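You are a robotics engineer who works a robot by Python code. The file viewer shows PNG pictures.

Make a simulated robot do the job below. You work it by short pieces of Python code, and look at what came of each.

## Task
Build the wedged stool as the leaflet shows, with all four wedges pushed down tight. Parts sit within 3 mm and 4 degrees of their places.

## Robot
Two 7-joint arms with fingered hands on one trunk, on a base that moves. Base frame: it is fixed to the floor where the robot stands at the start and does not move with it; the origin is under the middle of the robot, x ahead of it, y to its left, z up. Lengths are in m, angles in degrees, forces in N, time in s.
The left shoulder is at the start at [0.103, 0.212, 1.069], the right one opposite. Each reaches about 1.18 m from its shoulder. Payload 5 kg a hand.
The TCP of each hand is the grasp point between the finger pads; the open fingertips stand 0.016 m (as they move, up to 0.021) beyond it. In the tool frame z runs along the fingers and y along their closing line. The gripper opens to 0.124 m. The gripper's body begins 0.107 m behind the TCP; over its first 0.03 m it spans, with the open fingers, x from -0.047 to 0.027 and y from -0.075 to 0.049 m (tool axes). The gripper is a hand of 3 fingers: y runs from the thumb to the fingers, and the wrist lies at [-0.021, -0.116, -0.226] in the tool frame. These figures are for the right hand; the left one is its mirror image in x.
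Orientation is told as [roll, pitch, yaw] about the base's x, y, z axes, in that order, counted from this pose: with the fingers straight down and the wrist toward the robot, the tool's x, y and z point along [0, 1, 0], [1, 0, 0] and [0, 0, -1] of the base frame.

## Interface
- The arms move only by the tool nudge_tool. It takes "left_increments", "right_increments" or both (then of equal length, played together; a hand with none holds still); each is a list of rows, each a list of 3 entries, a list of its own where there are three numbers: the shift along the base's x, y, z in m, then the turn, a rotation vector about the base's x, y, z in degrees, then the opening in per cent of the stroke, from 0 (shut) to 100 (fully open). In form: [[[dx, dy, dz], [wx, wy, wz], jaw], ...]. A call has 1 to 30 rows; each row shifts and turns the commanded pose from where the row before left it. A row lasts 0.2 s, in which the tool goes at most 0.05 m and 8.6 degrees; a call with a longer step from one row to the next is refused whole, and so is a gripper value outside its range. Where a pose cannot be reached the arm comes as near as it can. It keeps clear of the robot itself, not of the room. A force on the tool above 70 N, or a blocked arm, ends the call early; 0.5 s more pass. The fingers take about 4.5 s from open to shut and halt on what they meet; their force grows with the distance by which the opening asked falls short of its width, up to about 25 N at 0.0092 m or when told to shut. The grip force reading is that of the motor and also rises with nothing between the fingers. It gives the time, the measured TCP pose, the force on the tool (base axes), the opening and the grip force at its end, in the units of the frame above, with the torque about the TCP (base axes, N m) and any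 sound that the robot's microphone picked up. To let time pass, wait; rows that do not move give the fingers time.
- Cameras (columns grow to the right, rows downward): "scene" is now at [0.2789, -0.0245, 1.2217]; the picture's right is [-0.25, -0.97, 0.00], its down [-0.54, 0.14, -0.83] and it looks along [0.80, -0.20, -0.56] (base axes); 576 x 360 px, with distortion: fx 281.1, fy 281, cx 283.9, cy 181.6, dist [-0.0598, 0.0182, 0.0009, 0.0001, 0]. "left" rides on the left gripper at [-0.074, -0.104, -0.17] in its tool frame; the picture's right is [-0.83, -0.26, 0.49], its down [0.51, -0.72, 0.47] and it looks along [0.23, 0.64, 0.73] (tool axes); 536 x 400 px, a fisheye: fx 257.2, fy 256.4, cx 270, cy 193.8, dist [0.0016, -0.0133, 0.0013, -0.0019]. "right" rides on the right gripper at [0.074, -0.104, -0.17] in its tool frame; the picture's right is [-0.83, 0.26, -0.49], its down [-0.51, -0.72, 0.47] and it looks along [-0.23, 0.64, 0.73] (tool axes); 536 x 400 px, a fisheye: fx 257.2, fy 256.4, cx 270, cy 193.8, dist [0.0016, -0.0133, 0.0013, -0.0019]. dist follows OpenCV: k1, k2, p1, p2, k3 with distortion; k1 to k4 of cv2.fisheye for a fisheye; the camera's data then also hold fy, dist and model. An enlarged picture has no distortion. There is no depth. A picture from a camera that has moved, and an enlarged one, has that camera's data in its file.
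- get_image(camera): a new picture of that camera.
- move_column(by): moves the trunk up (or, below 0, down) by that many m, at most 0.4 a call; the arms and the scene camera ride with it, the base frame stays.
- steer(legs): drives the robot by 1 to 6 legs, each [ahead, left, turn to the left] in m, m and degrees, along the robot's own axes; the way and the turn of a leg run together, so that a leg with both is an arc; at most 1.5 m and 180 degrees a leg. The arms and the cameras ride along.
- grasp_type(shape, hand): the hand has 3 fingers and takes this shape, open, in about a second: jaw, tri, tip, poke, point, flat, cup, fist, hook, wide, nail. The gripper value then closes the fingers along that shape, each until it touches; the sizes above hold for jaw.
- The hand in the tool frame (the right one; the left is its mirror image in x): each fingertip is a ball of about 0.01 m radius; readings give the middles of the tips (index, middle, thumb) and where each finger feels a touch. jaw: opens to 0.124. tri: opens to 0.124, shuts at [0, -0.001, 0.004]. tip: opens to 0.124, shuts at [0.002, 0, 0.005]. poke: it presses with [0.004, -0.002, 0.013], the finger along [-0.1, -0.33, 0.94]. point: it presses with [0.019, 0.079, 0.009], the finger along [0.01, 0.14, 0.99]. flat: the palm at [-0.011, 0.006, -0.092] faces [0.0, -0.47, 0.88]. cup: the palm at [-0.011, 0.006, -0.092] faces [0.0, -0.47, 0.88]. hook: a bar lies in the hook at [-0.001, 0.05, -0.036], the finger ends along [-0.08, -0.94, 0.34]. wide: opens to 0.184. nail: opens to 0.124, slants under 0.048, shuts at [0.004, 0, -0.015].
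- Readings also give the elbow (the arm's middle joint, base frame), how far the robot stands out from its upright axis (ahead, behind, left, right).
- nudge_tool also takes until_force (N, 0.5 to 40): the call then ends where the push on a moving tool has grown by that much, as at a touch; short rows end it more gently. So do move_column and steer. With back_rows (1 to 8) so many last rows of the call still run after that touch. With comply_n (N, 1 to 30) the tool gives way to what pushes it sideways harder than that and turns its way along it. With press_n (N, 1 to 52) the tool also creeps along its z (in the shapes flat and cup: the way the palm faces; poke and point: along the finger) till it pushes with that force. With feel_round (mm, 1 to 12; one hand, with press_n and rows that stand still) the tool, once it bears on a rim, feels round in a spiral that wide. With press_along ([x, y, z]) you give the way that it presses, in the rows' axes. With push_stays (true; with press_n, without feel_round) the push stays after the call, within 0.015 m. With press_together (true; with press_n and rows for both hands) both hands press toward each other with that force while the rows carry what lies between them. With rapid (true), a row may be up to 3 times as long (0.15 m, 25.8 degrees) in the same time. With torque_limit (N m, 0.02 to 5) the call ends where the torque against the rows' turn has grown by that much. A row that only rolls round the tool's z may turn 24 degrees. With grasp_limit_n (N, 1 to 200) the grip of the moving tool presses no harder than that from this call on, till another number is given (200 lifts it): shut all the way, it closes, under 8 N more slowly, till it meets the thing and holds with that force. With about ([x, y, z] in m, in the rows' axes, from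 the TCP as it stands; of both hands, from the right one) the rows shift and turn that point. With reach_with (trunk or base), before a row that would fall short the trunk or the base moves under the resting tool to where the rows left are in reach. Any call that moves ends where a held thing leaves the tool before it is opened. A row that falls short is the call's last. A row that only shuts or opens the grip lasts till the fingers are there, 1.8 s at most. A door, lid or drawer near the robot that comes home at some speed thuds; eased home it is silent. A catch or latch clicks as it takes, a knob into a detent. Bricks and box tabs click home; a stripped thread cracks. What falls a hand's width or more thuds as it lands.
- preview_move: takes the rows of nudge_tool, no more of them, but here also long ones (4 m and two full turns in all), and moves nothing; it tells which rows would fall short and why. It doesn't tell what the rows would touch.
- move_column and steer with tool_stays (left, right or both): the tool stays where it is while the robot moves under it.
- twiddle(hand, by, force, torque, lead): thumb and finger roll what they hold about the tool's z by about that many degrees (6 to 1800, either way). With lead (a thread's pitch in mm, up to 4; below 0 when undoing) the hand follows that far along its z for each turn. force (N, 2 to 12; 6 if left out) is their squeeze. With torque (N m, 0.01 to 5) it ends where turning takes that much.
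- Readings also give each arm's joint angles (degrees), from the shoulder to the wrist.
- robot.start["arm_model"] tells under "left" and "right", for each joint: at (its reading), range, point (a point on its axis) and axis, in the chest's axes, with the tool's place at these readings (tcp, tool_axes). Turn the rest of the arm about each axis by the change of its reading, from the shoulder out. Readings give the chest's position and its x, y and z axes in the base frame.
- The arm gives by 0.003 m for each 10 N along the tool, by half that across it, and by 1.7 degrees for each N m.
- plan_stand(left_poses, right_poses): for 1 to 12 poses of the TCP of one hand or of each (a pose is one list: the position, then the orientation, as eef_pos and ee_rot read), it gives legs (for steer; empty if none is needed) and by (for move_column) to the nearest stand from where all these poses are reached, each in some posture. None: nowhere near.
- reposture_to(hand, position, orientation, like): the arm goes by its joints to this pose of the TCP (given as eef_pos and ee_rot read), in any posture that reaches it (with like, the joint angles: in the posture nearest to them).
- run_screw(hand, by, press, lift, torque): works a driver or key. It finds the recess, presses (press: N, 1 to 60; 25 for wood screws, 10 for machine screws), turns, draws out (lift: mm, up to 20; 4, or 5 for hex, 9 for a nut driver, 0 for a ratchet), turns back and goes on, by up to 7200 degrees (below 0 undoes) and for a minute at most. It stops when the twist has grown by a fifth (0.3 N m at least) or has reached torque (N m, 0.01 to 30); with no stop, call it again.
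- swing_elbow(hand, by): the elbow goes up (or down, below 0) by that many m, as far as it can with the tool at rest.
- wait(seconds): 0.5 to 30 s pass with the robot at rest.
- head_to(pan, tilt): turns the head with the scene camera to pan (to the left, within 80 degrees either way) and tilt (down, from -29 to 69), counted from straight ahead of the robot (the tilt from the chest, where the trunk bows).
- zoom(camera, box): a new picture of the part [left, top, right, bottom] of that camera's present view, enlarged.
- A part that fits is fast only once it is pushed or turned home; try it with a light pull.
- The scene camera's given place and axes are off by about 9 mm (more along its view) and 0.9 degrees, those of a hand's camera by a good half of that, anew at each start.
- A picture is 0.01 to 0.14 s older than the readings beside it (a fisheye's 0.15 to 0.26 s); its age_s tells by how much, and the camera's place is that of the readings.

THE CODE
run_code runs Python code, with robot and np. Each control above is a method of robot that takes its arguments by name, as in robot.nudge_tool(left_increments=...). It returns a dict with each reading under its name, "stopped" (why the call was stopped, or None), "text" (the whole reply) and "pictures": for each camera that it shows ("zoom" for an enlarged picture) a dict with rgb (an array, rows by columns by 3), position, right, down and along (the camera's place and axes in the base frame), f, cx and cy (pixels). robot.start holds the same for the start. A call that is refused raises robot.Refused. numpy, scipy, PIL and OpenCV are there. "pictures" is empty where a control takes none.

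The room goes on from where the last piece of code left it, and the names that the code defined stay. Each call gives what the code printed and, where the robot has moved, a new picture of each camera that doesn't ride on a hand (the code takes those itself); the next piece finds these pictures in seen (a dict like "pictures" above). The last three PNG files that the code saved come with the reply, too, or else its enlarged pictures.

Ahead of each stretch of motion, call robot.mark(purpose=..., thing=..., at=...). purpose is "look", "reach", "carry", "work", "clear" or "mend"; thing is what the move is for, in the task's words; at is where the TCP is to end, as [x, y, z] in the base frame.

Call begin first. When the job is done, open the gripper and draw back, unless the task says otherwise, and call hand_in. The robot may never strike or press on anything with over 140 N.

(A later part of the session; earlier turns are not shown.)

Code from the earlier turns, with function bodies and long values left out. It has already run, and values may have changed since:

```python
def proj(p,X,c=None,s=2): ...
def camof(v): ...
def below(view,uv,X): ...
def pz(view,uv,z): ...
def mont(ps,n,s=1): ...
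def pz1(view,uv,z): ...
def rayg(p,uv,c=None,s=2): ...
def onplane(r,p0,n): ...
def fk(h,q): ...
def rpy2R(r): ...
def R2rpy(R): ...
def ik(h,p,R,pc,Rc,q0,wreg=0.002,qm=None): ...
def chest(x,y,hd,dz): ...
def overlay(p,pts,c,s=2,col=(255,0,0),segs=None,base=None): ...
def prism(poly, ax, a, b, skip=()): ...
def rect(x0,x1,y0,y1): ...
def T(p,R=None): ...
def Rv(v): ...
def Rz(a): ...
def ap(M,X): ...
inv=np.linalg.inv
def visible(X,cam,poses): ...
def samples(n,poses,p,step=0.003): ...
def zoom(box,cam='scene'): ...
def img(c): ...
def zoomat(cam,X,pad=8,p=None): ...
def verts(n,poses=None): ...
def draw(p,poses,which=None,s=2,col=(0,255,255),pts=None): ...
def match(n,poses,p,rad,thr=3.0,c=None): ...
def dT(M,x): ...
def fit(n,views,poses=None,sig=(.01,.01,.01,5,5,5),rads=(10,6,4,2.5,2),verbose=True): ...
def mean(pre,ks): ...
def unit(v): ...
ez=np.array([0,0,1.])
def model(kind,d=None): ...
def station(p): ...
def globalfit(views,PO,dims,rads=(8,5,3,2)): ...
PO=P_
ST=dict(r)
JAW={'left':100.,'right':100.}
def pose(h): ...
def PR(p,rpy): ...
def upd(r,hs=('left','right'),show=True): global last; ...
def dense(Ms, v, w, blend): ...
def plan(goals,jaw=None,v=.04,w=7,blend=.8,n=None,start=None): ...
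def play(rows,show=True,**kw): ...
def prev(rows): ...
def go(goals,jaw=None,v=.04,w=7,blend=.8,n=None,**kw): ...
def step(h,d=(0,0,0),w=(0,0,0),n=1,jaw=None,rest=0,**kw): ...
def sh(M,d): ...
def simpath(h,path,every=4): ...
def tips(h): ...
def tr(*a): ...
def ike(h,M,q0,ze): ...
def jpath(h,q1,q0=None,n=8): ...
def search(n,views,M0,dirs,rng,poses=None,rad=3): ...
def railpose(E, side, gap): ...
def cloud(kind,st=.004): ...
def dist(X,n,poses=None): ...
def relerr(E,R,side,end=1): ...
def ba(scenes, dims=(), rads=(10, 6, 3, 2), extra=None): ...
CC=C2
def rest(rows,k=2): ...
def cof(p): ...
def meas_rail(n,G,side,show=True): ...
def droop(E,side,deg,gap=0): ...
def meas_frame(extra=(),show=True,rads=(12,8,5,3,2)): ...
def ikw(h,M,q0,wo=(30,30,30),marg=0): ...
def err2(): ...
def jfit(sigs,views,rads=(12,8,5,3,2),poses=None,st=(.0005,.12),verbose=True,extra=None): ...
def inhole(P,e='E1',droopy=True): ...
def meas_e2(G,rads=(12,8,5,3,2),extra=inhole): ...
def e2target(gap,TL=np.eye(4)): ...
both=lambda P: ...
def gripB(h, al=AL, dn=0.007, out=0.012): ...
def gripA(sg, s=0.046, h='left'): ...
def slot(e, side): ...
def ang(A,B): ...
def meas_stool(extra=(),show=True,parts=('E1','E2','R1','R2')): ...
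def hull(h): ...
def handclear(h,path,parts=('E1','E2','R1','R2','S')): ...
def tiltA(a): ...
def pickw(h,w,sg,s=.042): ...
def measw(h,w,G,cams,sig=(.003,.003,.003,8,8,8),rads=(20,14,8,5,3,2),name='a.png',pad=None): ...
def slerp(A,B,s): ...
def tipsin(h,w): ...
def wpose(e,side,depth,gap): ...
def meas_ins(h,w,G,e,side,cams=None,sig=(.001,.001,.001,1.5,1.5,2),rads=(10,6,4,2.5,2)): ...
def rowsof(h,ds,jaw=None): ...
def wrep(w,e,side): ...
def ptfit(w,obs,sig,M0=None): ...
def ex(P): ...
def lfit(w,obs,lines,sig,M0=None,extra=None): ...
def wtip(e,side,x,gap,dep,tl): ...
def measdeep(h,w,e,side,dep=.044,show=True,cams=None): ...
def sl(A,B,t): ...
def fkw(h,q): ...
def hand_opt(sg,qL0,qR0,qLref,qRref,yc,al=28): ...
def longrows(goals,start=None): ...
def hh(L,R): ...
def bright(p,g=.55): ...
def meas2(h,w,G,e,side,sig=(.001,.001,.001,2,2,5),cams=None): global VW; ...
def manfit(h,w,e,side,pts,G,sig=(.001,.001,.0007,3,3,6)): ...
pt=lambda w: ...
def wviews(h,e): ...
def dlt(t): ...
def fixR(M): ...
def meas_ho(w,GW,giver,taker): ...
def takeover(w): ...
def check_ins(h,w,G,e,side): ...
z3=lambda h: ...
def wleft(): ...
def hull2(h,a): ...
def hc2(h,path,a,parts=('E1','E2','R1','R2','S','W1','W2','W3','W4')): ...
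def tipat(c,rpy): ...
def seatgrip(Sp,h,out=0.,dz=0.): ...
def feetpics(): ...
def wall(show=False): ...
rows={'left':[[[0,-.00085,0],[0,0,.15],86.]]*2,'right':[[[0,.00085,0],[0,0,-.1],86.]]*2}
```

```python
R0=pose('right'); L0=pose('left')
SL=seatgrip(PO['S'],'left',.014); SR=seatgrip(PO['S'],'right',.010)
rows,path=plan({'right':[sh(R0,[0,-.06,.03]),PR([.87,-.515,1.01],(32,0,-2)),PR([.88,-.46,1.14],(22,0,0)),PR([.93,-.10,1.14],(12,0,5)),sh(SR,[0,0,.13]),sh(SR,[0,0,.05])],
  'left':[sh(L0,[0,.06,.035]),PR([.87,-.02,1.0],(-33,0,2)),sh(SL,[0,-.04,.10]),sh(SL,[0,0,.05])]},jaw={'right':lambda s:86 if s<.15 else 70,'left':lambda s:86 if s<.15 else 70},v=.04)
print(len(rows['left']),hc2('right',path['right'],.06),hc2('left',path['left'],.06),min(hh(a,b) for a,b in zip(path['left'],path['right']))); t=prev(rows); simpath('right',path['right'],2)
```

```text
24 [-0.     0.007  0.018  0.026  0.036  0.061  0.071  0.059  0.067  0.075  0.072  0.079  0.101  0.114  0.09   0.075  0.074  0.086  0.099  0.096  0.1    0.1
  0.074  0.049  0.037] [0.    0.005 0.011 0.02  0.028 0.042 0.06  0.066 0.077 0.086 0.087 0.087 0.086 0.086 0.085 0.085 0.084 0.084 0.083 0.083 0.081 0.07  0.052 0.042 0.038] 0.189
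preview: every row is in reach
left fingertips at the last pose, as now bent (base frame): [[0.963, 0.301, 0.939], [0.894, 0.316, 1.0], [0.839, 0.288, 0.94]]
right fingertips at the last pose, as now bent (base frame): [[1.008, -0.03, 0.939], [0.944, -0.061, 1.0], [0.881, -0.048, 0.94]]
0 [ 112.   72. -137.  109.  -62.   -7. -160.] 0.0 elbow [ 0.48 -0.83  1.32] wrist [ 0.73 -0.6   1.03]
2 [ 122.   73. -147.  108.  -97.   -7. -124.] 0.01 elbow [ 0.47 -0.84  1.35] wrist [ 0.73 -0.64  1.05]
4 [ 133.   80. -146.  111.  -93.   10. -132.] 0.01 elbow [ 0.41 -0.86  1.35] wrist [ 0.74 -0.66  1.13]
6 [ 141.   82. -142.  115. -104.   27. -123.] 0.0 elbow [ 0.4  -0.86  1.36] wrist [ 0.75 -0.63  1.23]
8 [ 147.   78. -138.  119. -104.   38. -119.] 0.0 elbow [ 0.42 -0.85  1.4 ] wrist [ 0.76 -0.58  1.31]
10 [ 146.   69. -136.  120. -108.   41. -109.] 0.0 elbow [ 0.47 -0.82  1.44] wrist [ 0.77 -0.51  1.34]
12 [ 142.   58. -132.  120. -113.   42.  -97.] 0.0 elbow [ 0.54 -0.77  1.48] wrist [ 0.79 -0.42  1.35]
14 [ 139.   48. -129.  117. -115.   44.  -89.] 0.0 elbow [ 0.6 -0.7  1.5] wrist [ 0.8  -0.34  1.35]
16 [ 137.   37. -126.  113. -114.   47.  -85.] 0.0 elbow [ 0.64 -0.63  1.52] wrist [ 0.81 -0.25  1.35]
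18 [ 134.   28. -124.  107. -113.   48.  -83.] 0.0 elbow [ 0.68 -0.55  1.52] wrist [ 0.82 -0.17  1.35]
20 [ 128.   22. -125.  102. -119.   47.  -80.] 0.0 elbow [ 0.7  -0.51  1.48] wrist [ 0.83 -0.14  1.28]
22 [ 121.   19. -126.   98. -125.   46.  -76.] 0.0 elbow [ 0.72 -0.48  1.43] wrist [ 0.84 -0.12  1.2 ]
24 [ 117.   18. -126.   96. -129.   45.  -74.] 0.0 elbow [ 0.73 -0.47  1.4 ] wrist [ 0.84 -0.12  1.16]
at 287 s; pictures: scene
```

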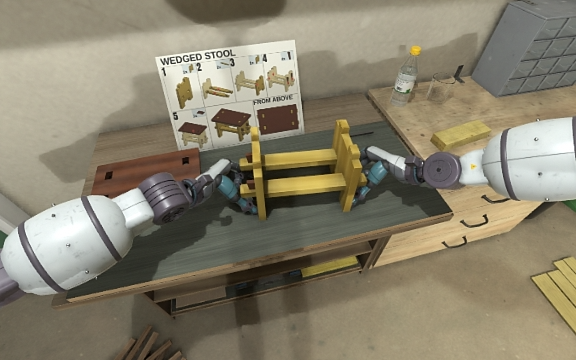

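```python
rows={'left':[[[0,.003,0],[0,0,0],86.]]+rows['left'],'right':[[[0,-.004,0],[0,0,0],86.]]+rows['right']}
t=prev(rows)
if 'every row' in t:
    robot.mark(purpose='reach',thing='seat',at=[float(x) for x in SR[:3,3]])
    r=play(rest(rows,3))
    vs=meas_stool(show=False)
    def meas_seat(sig=(.003,.003,.0001,.02,.02,1),cams=('scene','left','right'),rads=(14,8,5,3,2)):
        zs=[zoomat(c,verts('S'),8) for c in cams]
        PO.update(jfit({'S':sig},zs,rads=rads,st=(.001,.15))); return zs
    zs=meas_seat(); print(tipsin('left','S'),tipsin('right','S'),[(z['dc'][:3]*1000).round(1) for z in zs])
    mont([draw(z,PO,['S'],s=1,pts=np.r_[tips('left')[[0,2]],tips('right')[[0,2]]]) for z in zs],'a.png',1.3)
```

```text
preview: every row is in reach
left fingertips at the last pose, as now bent (base frame): [[0.963, 0.304, 0.939], [0.894, 0.319, 1.0], [0.839, 0.291, 0.94]]
right fingertips at the last pose, as now bent (base frame): [[1.008, -0.034, 0.939], [0.944, -0.065, 1.0], [0.881, -0.052, 0.94]]
time_s: 288.5 | left_eef_pos: [0.8504, -0.1543, 0.8985] | left_ee_rot: [-45.3, 0.3, -0.8] | left_contact_force: [-0.4, 0.2, 0.3] | left_moment: [0.02, 0.0, -0.02] | left_finger_gap: 0.1082 | left_gripper_force: 0.0 | left_fingertips: [[-0.0005, 0.0622, 0.0049], [0.0133, -0.005, -0.0569], [-0.0004, -0.0631, 0.0043]] | left_joint angles: [67.6, 45.6, -77.8, 108.2, 40.5, -29.1, 82.4] | left_elbow: [0.4603, 0.3641, 1.1116] | right_eef_pos: [0.848, -0.4574, 0.9012] | right_ee_rot: [44.8, 0.3, -0.4] | right_contact_force: [0.3, -0.3, 0.7] | right_moment: [0.0, -0.01, -0.03] | right_finger_gap: 0.1082 | right_gripper_force: 0.1 | right_fingertips: [[-0.0003, 0.0608, 0.0045], [-0.0133, -0.0039, -0.0585], [0.0001, -0.0649, 0.0039]] | right_joint angles: [98.6, 77.9, -118.6, 108.5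, -69.1, 1.5, -157.4] | right_elbow: [0.4369, -0.8491, 1.2983] | left joints allow a turn about the tool's z of: [360.0, -130.0] | right joints allow a turn about the tool's z of: [0.0, 0.0] | stopped in row 3 (left hand): the held thing left the tool; the commanded pose is now the measured one
STOPPED stopped in row 3 (left hand): the held thing left the tool; the commanded pose is now the measured one
E1 d mm [ 0.2  0.1 -0. ] deg [ 0.07 -0.   -0.08] [346, 107]
E2 d mm [ 0.1 -0.6 -0. ] deg [-0.35  0.01 -0.02] [61, 320]
R1 d mm [ 0.1 -0.  -0. ] deg [ 0.01  0.   -0.03] [260, 209]
R2 d mm [0.2 0.  0. ] deg [ 0.01 -0.01 -0.  ] [240, 253]
med 0.14
tips in E2 [  0.  -55.9  -0.4] [ -0.2 -55.9  -0.6] rot [ 0.53  0.   -0.04] E2 [ 0.8466 -0.4105  0.87  ] [-0.53  0.   -0.71]
E1 [ 0.8495 -0.1895  0.87  ] [ 0.53 -0.   -0.7 ] (array([ -0.1, -56.3,  -0.4]), array([ 0.53, -0.04, -0.06])) (array([  0. , -56.3,  -0.5]), array([ 0.53, -0.  , -0.06]))
span 0.21764713151715068
S d mm [ 0.2 -0.5 -0. ] deg [-0.   -0.   -0.02] [275, 89]
med 0.1
[[ -46.6 -280.8    4.4]
 [-170.6 -262.9    5.4]] [[ -87.1 -573.9    6.8]
 [-211.7 -557.5    8.1]] [array([ 0.1, -0. , -0.1]), array([-0.1, -0.1, -0.1]), array([0., 0., 0.])]
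a.png cell 576 536
at 288 s; pictures: scene, a.png
```

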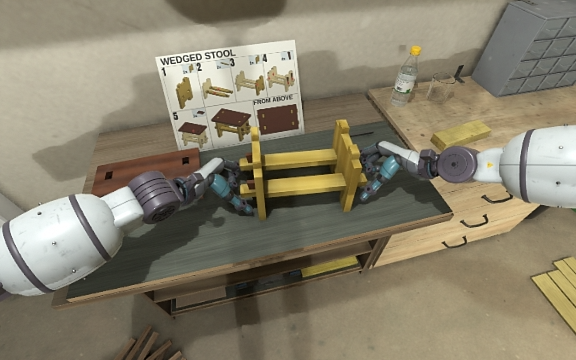

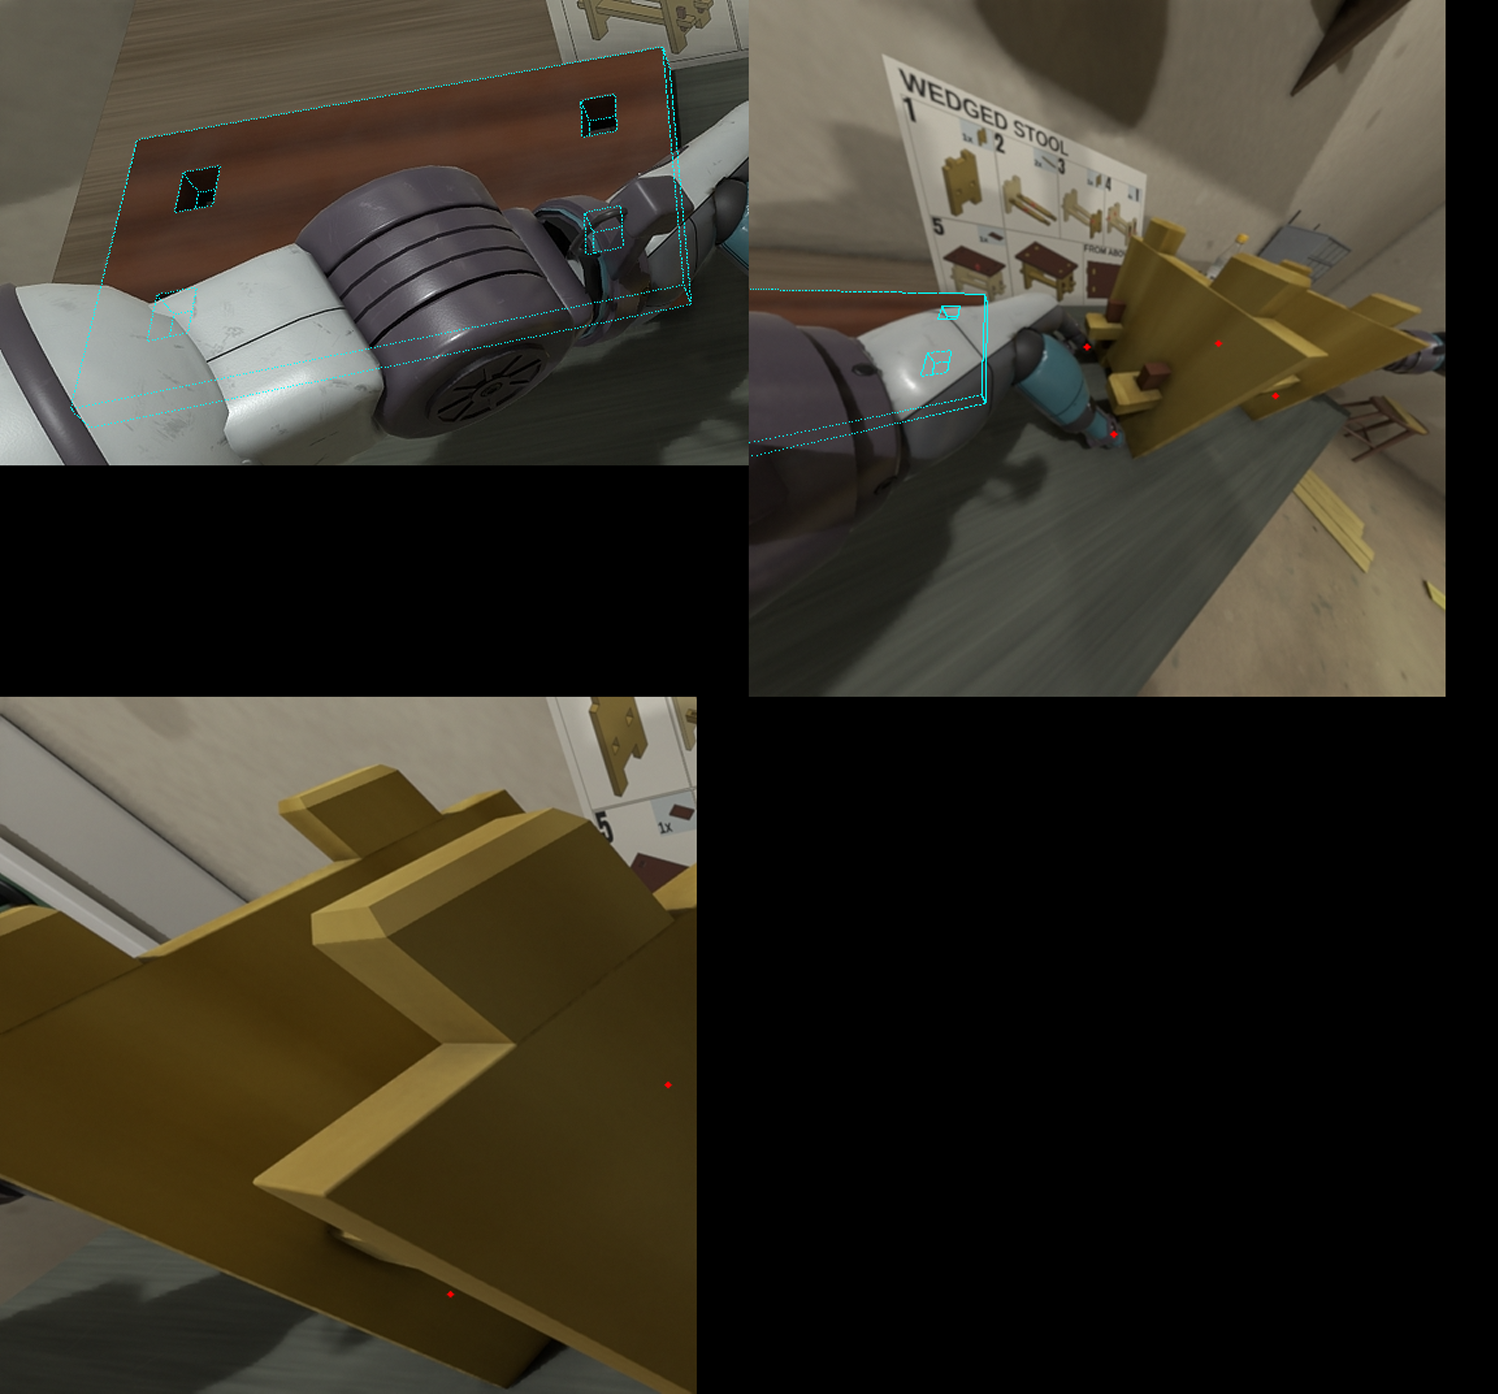

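```python
wall()
R0=pose('right'); L0=pose('left'); JAW['left']=JAW['right']=86
SL=seatgrip(PO['S'],'left',.012); SR=seatgrip(PO['S'],'right',.010)
rows,path=plan({'right':[sh(R0,[0,-.04,.022]),PR([.87,-.515,1.01],(32,0,-2)),PR([.88,-.46,1.14],(22,0,0)),PR([.93,-.10,1.14],(12,0,5)),sh(SR,[0,0,.13]),sh(SR,[0,0,.05])],
  'left':[sh(L0,[0,.05,.028]),PR([.87,-.02,1.0],(-33,0,2)),sh(SL,[0,-.04,.10]),sh(SL,[0,0,.05])]},jaw={'right':lambda s:86 if s<.15 else 70,'left':lambda s:86 if s<.15 else 70},v=.04)
c1,c2=hc2('right',path['right'],.06),hc2('left',path['left'],.06); print(c1[:8],c2[:8]); t=prev(rows)
if 'every row' in t and min(c1.min(),c2.min())>.004:
    robot.mark(purpose='reach',thing='seat',at=[float(x) for x in SR[:3,3]])
    r=play(rest(rows,3))
    zs=meas_seat(); print(tipsin('left','S'),tipsin('right','S'),[(z['dc'][:3]*1000).round(1) for z in zs])
    mont([draw(z,PO,['S'],s=1,pts=np.r_[tips('left')[[0,2]],tips('right')[[0,2]]]) for z in zs],'a.png',1.3)
```

```text
W4 tip [ -1.5   0.3 -44.4] head [ 0.2  0.5 25.7] rot [-0.2  1.4 -1.3]
W1 tip [ -0.    0.5 -46.5] head [-0.2  0.4 23.6] rot [ 0.  -0.1  1.3]
W3 tip [  0.1   0.5 -44.3] head [-0.3  0.6 25.9] rot [-0.1 -0.3 -0.5]
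W2 tip [  0.1   0.2 -45.5] head [-0.2  0.3 24.7] rot [-0.1 -0.3 -0.2]
[0.015 0.02  0.029 0.035 0.051 0.069 0.064 0.061] [0.008 0.011 0.016 0.025 0.036 0.052 0.063 0.07 ]
preview: every row is in reach
left fingertips at the last pose, as now bent (base frame): [[0.965, 0.304, 0.94], [0.895, 0.319, 0.999], [0.839, 0.288, 0.941]]
right fingertips at the last pose, as now bent (base frame): [[1.006, -0.036, 0.941], [0.944, -0.067, 1.001], [0.881, -0.052, 0.942]]
time_s: 294.1 | left_eef_pos: [0.9025, 0.2962, 0.945] | left_ee_rot: [-10.0, -0.2, 7.0] | left_contact_force: [0.2, 0.4, 0.4] | left_mean force: [-0.15, 0.02, 0.35] | left_moment: [0.02, 0.01, -0.01] | left_finger_gap: 0.0901 | left_gripper_force: 1.9 | left_fingertips: [[0.0002, 0.0542, 0.0049], [0.0135, -0.0042, -0.0588], [-0.0005, -0.0549, 0.0038]] | left_joint angles: [86.4, 68.0, -84.7, 95.3, 66.5, -41.1, 39.8] | left_elbow: [0.3683, 0.4681, 1.2633] | right_eef_pos: [0.9444, -0.0443, 0.9444] | right_ee_rot: [10.0, -0.2, 6.9] | right_contact_force: [0.6, 0.1, -0.2] | right_mean force: [0.28, 0.18, -0.05] | right_moment: [-0.01, 0.0, 0.02] | right_finger_gap: 0.0845 | right_gripper_force: 0.1 | right_fingertips: [[0.0003, 0.0527, 0.0037], [-0.0135, -0.004, -0.0569], [-0.0002, -0.0534, 0.0037]] | right_joint angles: [97.3, 26.1, -98.8, 96.9, -137.0, 61.8, -91.8] | right_elbow: [0.7157, -0.5348, 1.2567] | left joints allow a turn about the tool's z of: [180.0, -150.0] | right joints allow a turn about the tool's z of: [300.0, -50.0]
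S d mm [-0.   0.2 -0. ] deg [-0.   -0.    0.09] [604, 607, 613]
med 0.18
[[ 54.6 171.   49.6]
 [-54.5 171.   50.5]] [[  51.8 -170.5   50.3]
 [ -54.3 -170.4   49.8]] [array([ 0.2, -0.3, -0.3]), array([-1. ,  0.4, -0.3]), array([ 1. , -0.1, -0.2])]
a.png cell 576 536
at 294 s; pictures: scene, a.png
```

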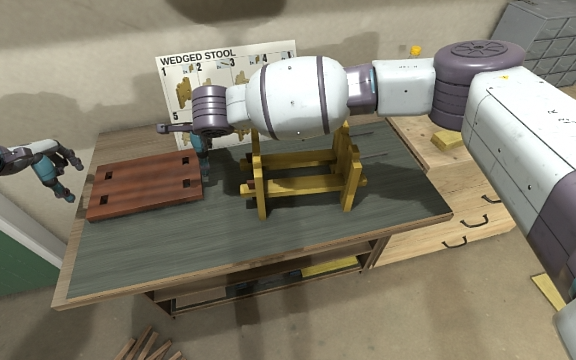

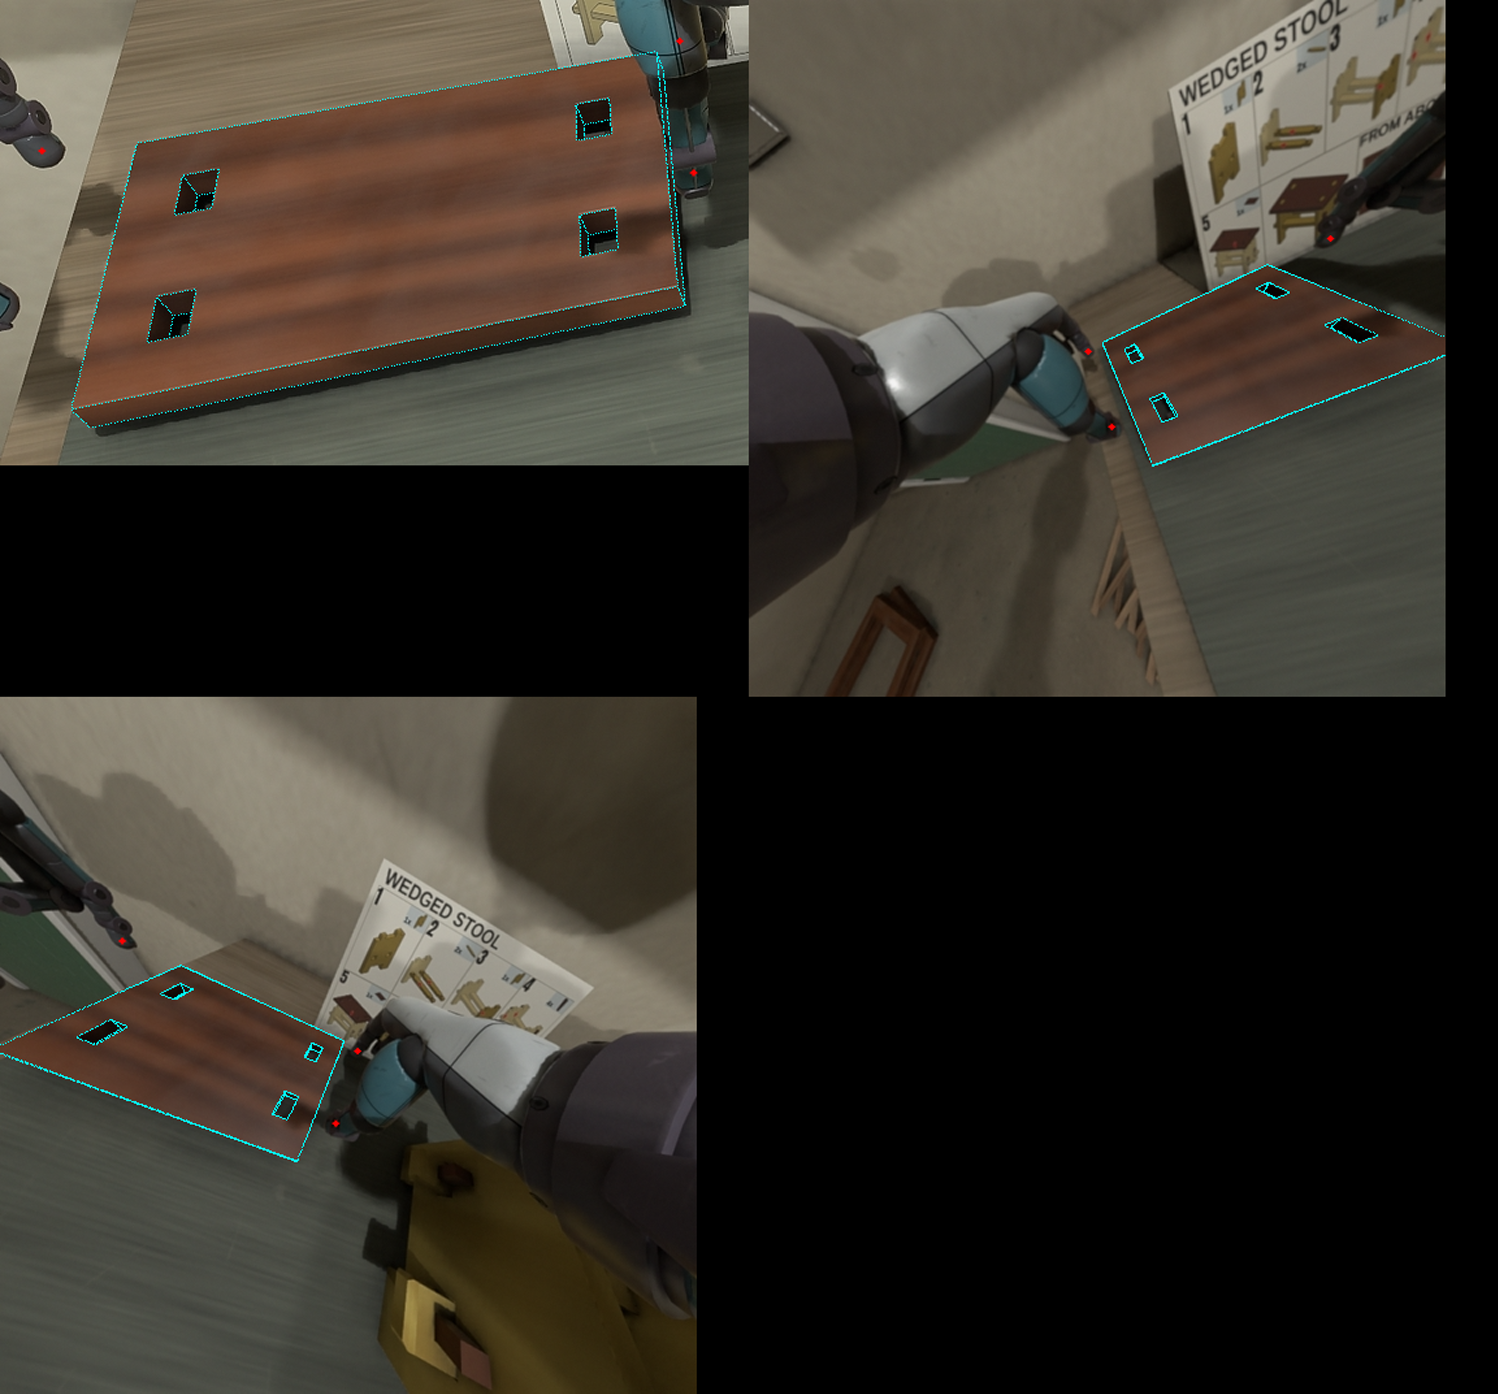

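```python
ps=img('scene'); M,pts=fkw('right',np.array(ST['right_joint angles'])); wr,el=pts[5],pts[3]; print(pts.round(3))
d=unit(pts[4]-wr) if np.linalg.norm(pts[4]-wr)>.05 else unit(el-wr)
for s in (0,.05,.1,.15,.2,.25,.3):
    X=wr+d*s; uv=proj(ps,np.array([X]),CC['scene'],1)[0]; print(s,uv.round(0),'m/px',(np.dot(X-np.array(ps['position']),ps['along'])/281).round(5))
zz=zoom([180,30,400,170],'scene'); mont([draw(zz,PO,['E1'],s=1,pts=np.array([wr+d*s for s in (0,.05,.1,.15,.2,.25,.3)])),img('left')],'a.png',1.5)
```

```text
[[ 0.25  -0.32   1.337]
 [ 0.259 -0.403  1.337]
 [ 0.392 -0.452  1.317]
 [ 0.715 -0.533  1.263]
 [ 0.777 -0.405  1.229]
 [ 0.835 -0.117  1.169]
 [ 0.867 -0.105  1.126]]
0 [212. 109.] m/px 0.0019
0.05 [237. 106.] m/px 0.00186
0.1 [262. 102.] m/px 0.00183
0.15 [289.  98.] m/px 0.00179
0.2 [316.  94.] m/px 0.00176
0.25 [345.  90.] m/px 0.00173
0.3 [375.  86.] m/px 0.00169
a.png cell 576 400
at 294 s; pictures: a.png
```

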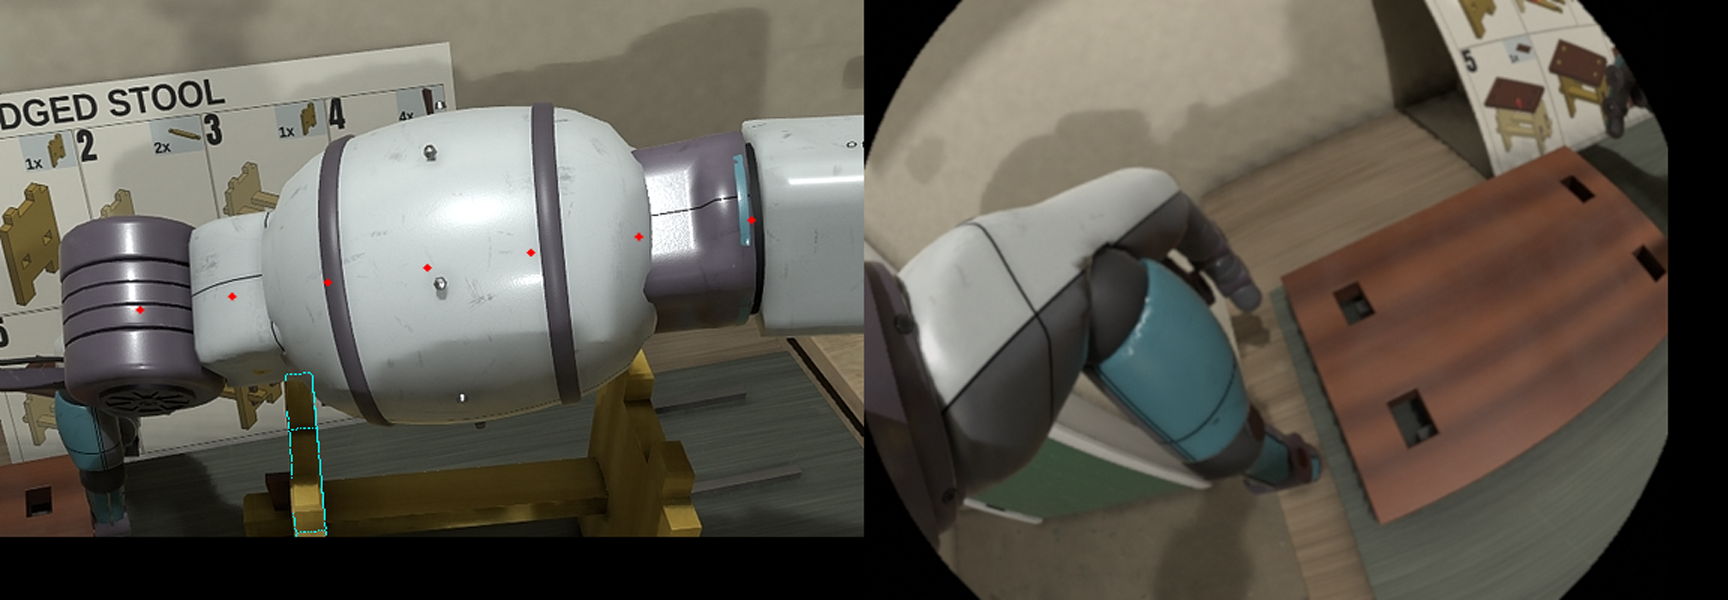

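```python
def forearm_clear(pts):
    wr=pts[5]; d=unit(pts[4]-wr); X=np.r_[cloud('E'),[[x,y,.1885] for x in (-.06,-.045,-.03,.03,.045,.06) for y in (-.009,.009)]]; X=np.r_[ap(PO['E1'],X),ap(PO['E2'],X)]
    s=(X-wr)@d; rr=np.linalg.norm(X-wr-s[:,None]*d,axis=1)
    ss=np.linspace(-.04,.27,100); R_=np.interp(ss,[-.04,0,.03,.065,.08,.1,.15,.2,.27],[.04,.056,.046,.046,.06,.073,.083,.08,.05])
    return round(float(np.min(np.hypot(s[:,None]-ss[None],np.maximum(0,rr[:,None]-R_[None])))),3)
print('now',forearm_clear(pts))
for rl in (10,5,2):
    M=tipat(ap(PO['S'],[0,-.161,0]),(rl,0,7.2))
    print(rl,[(ze,forearm_clear(fkw('right',ike('right',M,ST['right_joint angles'],ze)[0])[1])) for ze in (1.15,1.2,1.25,1.3,1.35,1.4)])
```

```text
now 0.065
10 [(1.15, 0.001), (1.2, 0.019), (1.25, 0.029), (1.3, 0.039), (1.35, 0.042), (1.4, 0.044)]
5 [(1.15, 0.0), (1.2, 0.012), (1.25, 0.024), (1.3, 0.037), (1.35, 0.059), (1.4, 0.066)]
2 [(1.15, 0.001), (1.2, 0.012), (1.25, 0.024), (1.3, 0.042), (1.35, 0.059), (1.4, 0.072)]
at 294 s; pictures: none, as the robot has not moved
```

```python
r=robot.swing_elbow(hand='right',by=.09); upd(r,('right',),True)
SL=seatgrip(PO['S'],'left',.004,-.0005); SR=seatgrip(PO['S'],'right',.004,-.0005)
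rows,path=plan({'left':[sh(SL,[0,.006,.015]),SL],'right':[sh(SR,[0,-.006,.015]),SR]},v=.02)
t=prev(rows)
if 'every row' in t:
    r=play(rest(rows,3))
    print(forearm_clear(fkw('right',np.array(ST['right_joint angles']))[1]))
    zs=meas_seat(); print(tipsin('left','S'),tipsin('right','S'),[(z['dc'][:3]*1000).round(1) for z in zs])
    def grippics(name='a.png'):
        zs=[bright(zoomat(c,tips(h)[[0,2]],14 if c=='scene' else 25)) for c,h in (('scene','left'),('scene','right'),('left','left'),('right','right'))]
        mont([draw(z,PO,['S'],s=1,pts=np.r_[tips('left')[[0,2]],tips('right')[[0,2]]]) for z in zs],name,1.3)
    grippics()
```

```text
time_s: 295.4 | right_eef_pos: [0.9444, -0.0443, 0.9443] | right_ee_rot: [10.0, -0.2, 6.9] | right_contact_force: [0.2, 0.3, 0.1] | right_moment: [0.01, -0.01, 0.01] | right_finger_gap: 0.0845 | right_gripper_force: 0.1 | right_fingertips: [[0.0003, 0.0527, 0.0037], [-0.0135, -0.004, -0.0569], [-0.0002, -0.0534, 0.0037]] | right_joint angles: [109.5, 22.6, -115.5, 96.8, -132.4, 52.6, -81.1] | right_elbow: [0.7306, -0.5067, 1.3412]
preview: every row is in reach
left fingertips at the last pose, as now bent (base frame): [[0.958, 0.295, 0.889], [0.897, 0.311, 0.95], [0.85, 0.281, 0.89]]
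right fingertips at the last pose, as now bent (base frame): [[0.999, -0.029, 0.891], [0.946, -0.06, 0.949], [0.893, -0.043, 0.892]]
time_s: 297.2 | left_eef_pos: [0.9043, 0.289, 0.8922] | left_ee_rot: [-10.0, -0.2, 7.3] | left_contact_force: [-0.5, -0.4, 0.3] | left_mean force: [0.18, 0.09, 0.25] | left_moment: [0.04, 0.02, 0.02] | left_finger_gap: 0.0901 | left_gripper_force: 0.9 | left_fingertips: [[0.0002, 0.0542, 0.0049], [0.0135, -0.0042, -0.0588], [-0.0005, -0.0549, 0.0038]] | left_joint angles: [83.8, 65.8, -87.0, 92.9, 62.4, -37.0, 43.4] | left_elbow: [0.3807, 0.4608, 1.247] | right_eef_pos: [0.9474, -0.0372, 0.8945] | right_ee_rot: [10.3, 0.3, 7.4] | right_contact_force: [0.3, -0.8, 0.0] | right_mean force: [0.1, 0.26, -0.07] | right_moment: [-0.01, -0.01, -0.01] | right_finger_gap: 0.0845 | right_gripper_force: 0.1 | right_fingertips: [[0.0003, 0.0527, 0.0037], [-0.0135, -0.004, -0.0569], [-0.0002, -0.0534, 0.0037]] | right_joint angles: [105.4, 21.0, -116.0, 93.0, -135.4, 50.4, -80.7] | right_elbow: [0.7311, -0.4944, 1.3094] | left joints allow a turn about the tool's z of: [180.0, -150.0] | right joints allow a turn about the tool's z of: [300.0, -50.0]
0.041
S d mm [-0.2 -0.  -0. ] deg [-0.   -0.   -0.01] [589, 565, 557]
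med 0.17
[[ 55.6 164.   -3.1]
 [-53.5 163.3  -2.3]] [[  55.8 -163.3   -0. ]
 [ -50.3 -164.2    0.4]] [array([ 0.3, -0.2, -0.4]), array([-1.2, -0.1, -1.2]), array([ 1. , -0.6, -0.1])]
a.png cell 576 536
at 297 s; pictures: scene, a.png
```

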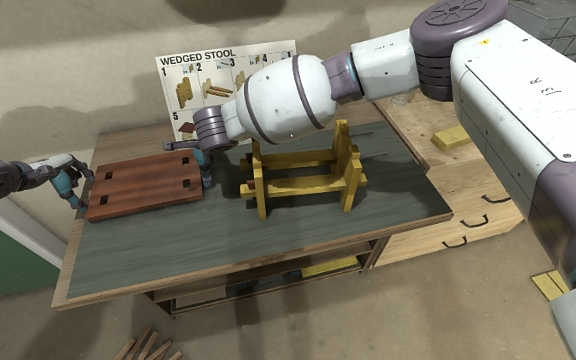

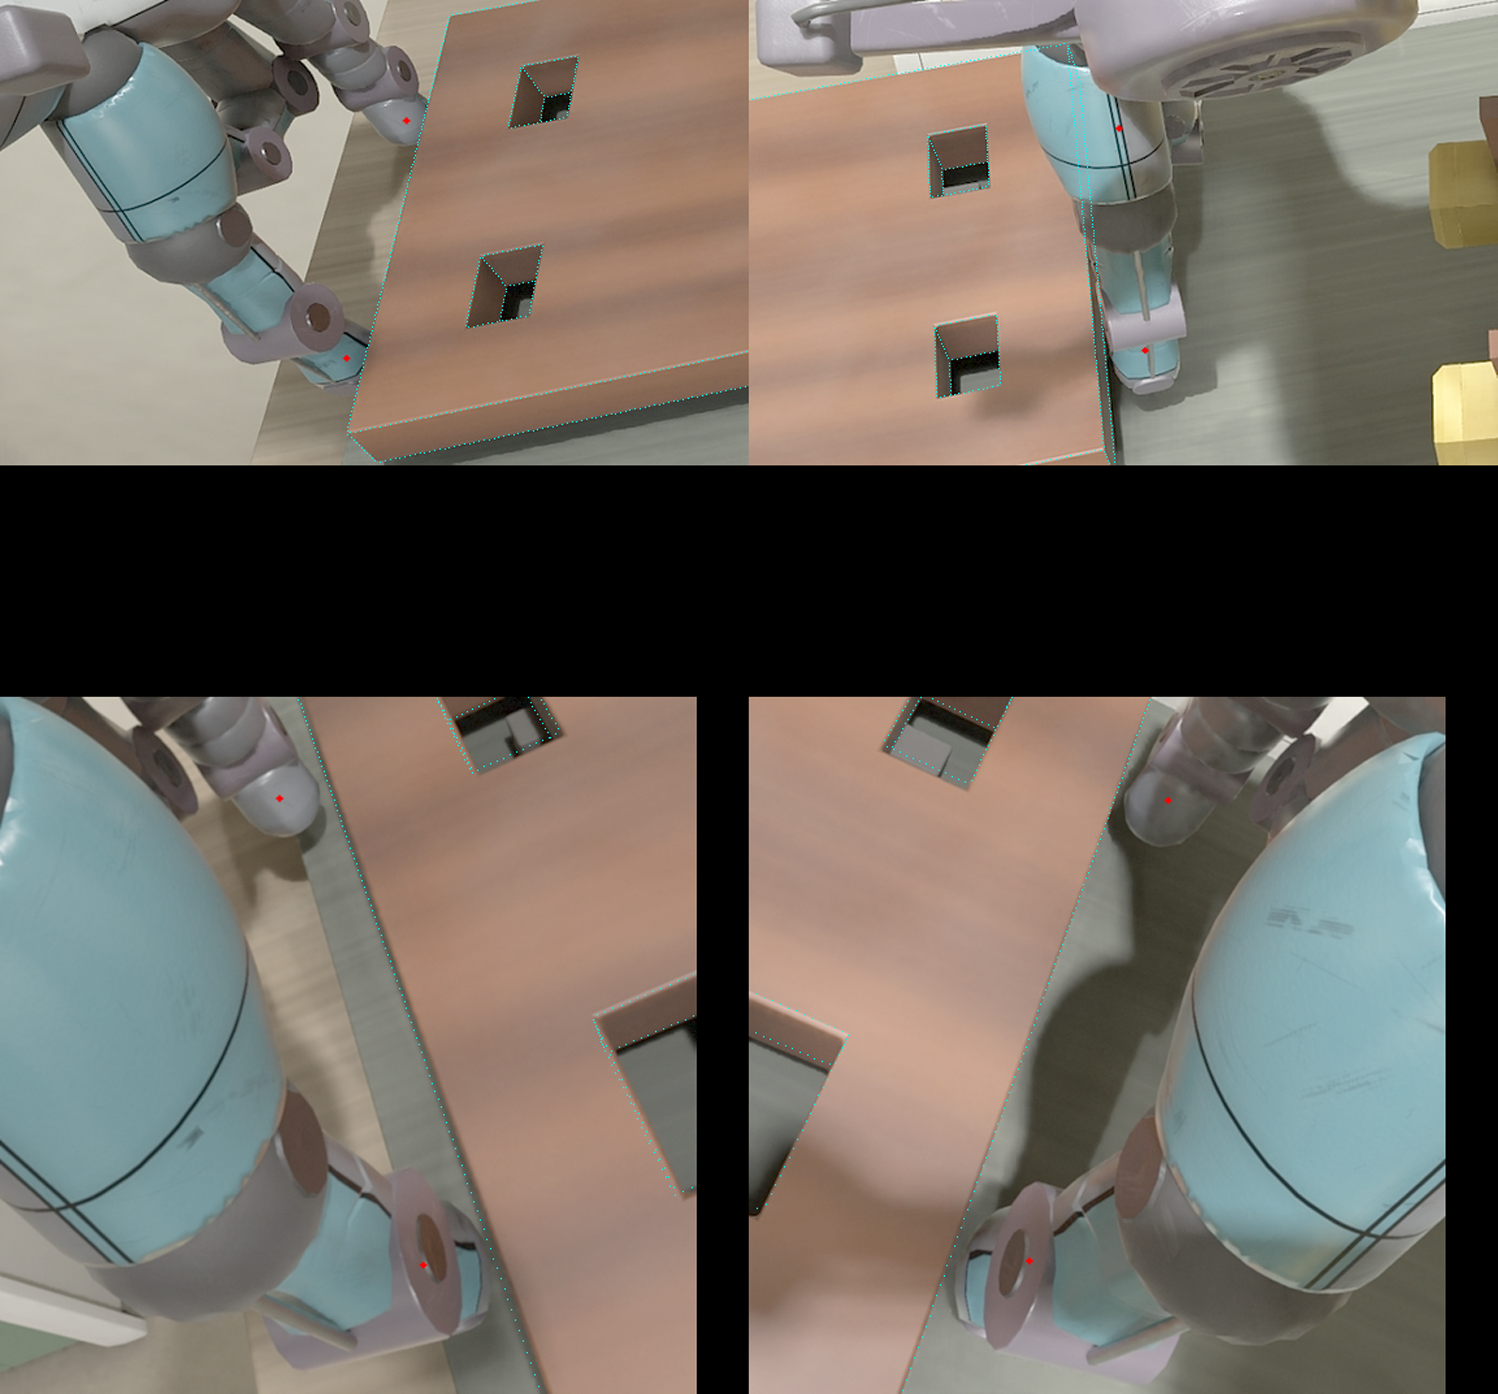

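```python
Rs=PO['S'][:3,:3]
dl=Rs@np.array([0,-.0035,.005]); dr=Rs@np.array([-.002,.0035,.0012])
fl=lambda v:[float(x) for x in v]
r=play({'left':[[fl(dl/2),[0,0,-.4],74.]]*2,'right':[[fl(dr/2),[0,0,0],74.]]*2},show=False)
Z=[[0,0,0],[0,0,0],74.]
r=play({'left':[Z]*7,'right':[Z]*7},press_n=16,press_together=True)
zs=meas_seat(sig=(.002,.002,.001,.5,.5,1)); print(tipsin('left','S'),tipsin('right','S'))
def touches(): print({h:[(ap(inv(PO['S'])@pose(h),t)*1000).round(1) for t in ST[h+'_touch'] if t is not None] for h in ('left','right') if h+'_touch' in ST['text']})
touches(); grippics()
```

```text
time_s: 300.0 | left_eef_pos: [0.9044, 0.2822, 0.8979] | left_ee_rot: [-9.8, 0.0, 7.2] | left_contact_force: [-2.1, 17.6, -0.8] | left_mean force: [-1.59, 12.27, -0.39] | left_moment: [0.09, 0.02, 0.18] | left_finger_gap: 0.0934 | left_gripper_force: 0.0 | left_fingertips: [[-0.0002, 0.0545, 0.0043], [0.013, -0.0043, -0.057], [0.001, -0.0561, 0.0038]] | left_touch: [[-0.0075, 0.0558, 0.0038], -, [-0.0073, -0.0569, 0.0054]] | left_joint angles: [83.9, 65.6, -86.5, 93.8, 61.7, -38.2, 44.1] | left_elbow: [0.379, 0.4589, 1.2476] | right_eef_pos: [0.9457, -0.0276, 0.8953] | right_ee_rot: [9.8, 0.1, 6.9] | right_contact_force: [0.9, -16.1, 2.1] | right_mean force: [0.35, -13.11, 1.43] | right_moment: [-0.07, 0.07, -0.21] | right_finger_gap: 0.0898 | right_gripper_force: 0.8 | right_fingertips: [[-0.0017, 0.0547, 0.0038], [-0.0131, -0.0042, -0.0586], [-0.005, -0.0567, 0.0032]] | right_touch: [[0.0043, 0.0558, 0.0029], -, [0.0029, -0.0567, 0.0049]] | right_joint angles: [105.4, 19.9, -115.6, 92.7, -135.1, 51.8, -80.1] | right_elbow: [0.7326, -0.4822, 1.3088] | left joints allow a turn about the tool's z of: [180.0, -150.0] | right joints allow a turn about the tool's z of: [300.0, -100.0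]
S d mm [0.7 0.4 0.1] deg [-0.   -0.07  0.13] [552, 574, 585]
med 0.19
[[ 54.7 156.4   2.9]
 [-55.9 158.    3.3]] [[  56.2 -156.5    0.3]
 [ -55.2 -159.     0.6]]
{'left': [array([ 56. , 149.3,   4.6]), array([-56.7, 149.5,   3.1])], 'right': [array([  57.3, -150.8,    2.2]), array([ -55.2, -150.9,    0.3])]}
a.png cell 576 536
at 300 s; pictures: scene, a.png
```

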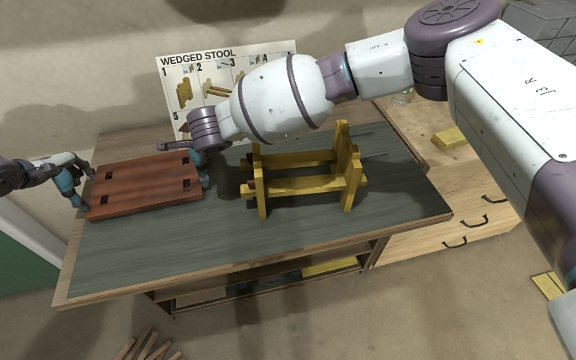

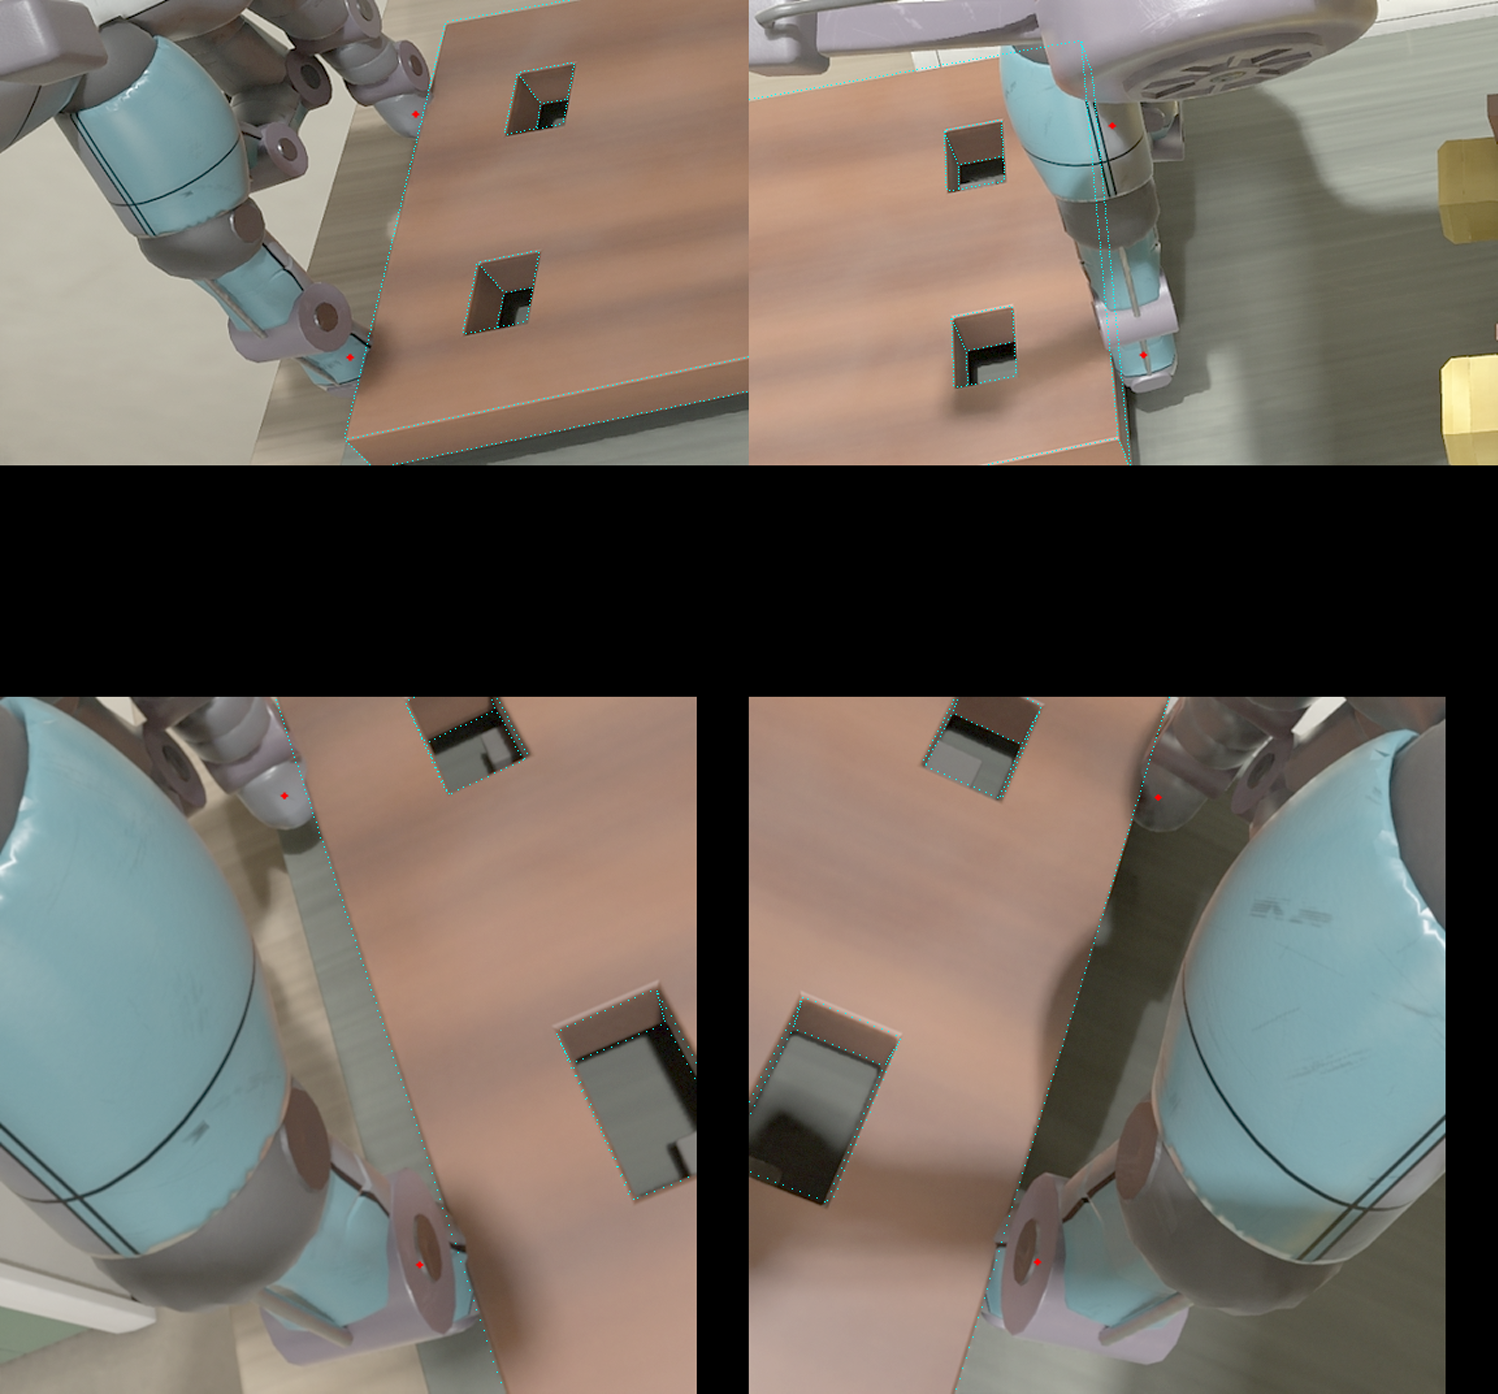

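```python
GS={h:inv(pose(h))@PO['S'] for h in ('left','right')}
def seat_pred():
    A=pose('left')@GS['left']; B=pose('right')@GS['right']
    a=ap(A,[0,.15,0]); b=ap(B,[0,-.15,0]); y=unit(a-b); x=A[:3,0]+B[:3,0]; x=unit(x-y*(x@y)); return T((a+b)/2,np.c_[x,y,np.cross(x,y)])
def stool_top():
    a=ap(PO['E1'],[0,0,.179]); b=ap(PO['E2'],[0,0,.179]); y=unit(a-b); x=unit(np.cross(y,ez)); return T((a+b)/2,np.c_[x,y,np.cross(x,y)])
ST_=stool_top(); print(ST_[:3])
robot.mark(purpose='carry',thing='seat',at=fl(ap(ST_,[0,-.154,.004])))
up=lambda d:[[0,0,d],[0,0,0],74.]
rw=[up(.003),up(.006),up(.006)]+[Z]*3
r=play({'left':rw,'right':rw},press_n=16,press_together=True)
PO['S']=seat_pred()
zs=meas_seat(sig=(.002,.002,.002,1,1,1)); print(PO['S'][:3,3],tipsin('left','S'),tipsin('right','S')); touches(); grippics()
```

```text
[[ 0.9999  0.0142  0.      0.8479]
 [-0.0142  0.9999  0.0004 -0.3   ]
 [ 0.     -0.0004  1.      1.049 ]]
time_s: 301.7 | left_eef_pos: [0.9044, 0.2822, 0.9102] | left_ee_rot: [-9.8, 0.2, 6.9] | left_contact_force: [-2.1, 16.1, -4.3] | left_mean force: [-2.27, 16.24, -2.85] | left_moment: [0.06, 0.0, 0.08] | left_finger_gap: 0.0928 | left_gripper_force: 0.0 | left_fingertips: [[-0.0002, 0.0545, 0.0043], [0.013, -0.0043, -0.057], [-0.0006, -0.0565, 0.004]] | left_touch: [[-0.0077, 0.0564, 0.004], -, [-0.0093, -0.0567, 0.0054]] | left_joint angles: [84.5, 66.2, -85.9, 94.6, 62.7, -39.3, 43.3] | left_elbow: [0.3816, 0.4635, 1.2514] | right_eef_pos: [0.9468, -0.0291, 0.9107] | right_ee_rot: [9.7, 0.5, 6.7] | right_contact_force: [1.7, -15.7, -2.7] | right_mean force: [2.06, -16.18, -2.92] | right_moment: [-0.08, 0.03, -0.24] | right_finger_gap: 0.0915 | right_gripper_force: 0.3 | right_fingertips: [[-0.0023, 0.0567, 0.0038], [-0.0122, -0.0038, -0.057], [-0.0063, -0.0563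, 0.0031]] | right_touch: [[0.0051, 0.057, 0.0028], -, [0.0029, -0.0572, 0.0034]] | right_joint angles: [106.4, 20.2, -115.2, 93.4, -133.8, 52.3, -80.8] | right_elbow: [0.7335, -0.487, 1.3208] | left joints allow a turn about the tool's z of: [180.0, -150.0] | right joints allow a turn about the tool's z of: [300.0, -50.0]
S d mm [ 0.  -1.  -2.1] deg [ 0.73 -0.46  0.17] [552, 577, 583]
med 0.19
[0.9249 0.1242 0.9026] [[ 55.4 157.6   2.7]
 [-55.6 158.8   4.1]] [[  57.8 -157.5    3.3]
 [ -55.2 -159.6    5. ]]
{'left': [array([ 57.2, 150.2,   4.3]), array([-56. , 150. ,   4.2])], 'right': [array([  58.3, -150.4,    5.5]), array([ -55.9, -150.5,    6.2])]}
a.png cell 576 536
at 302 s; pictures: scene, a.png
```

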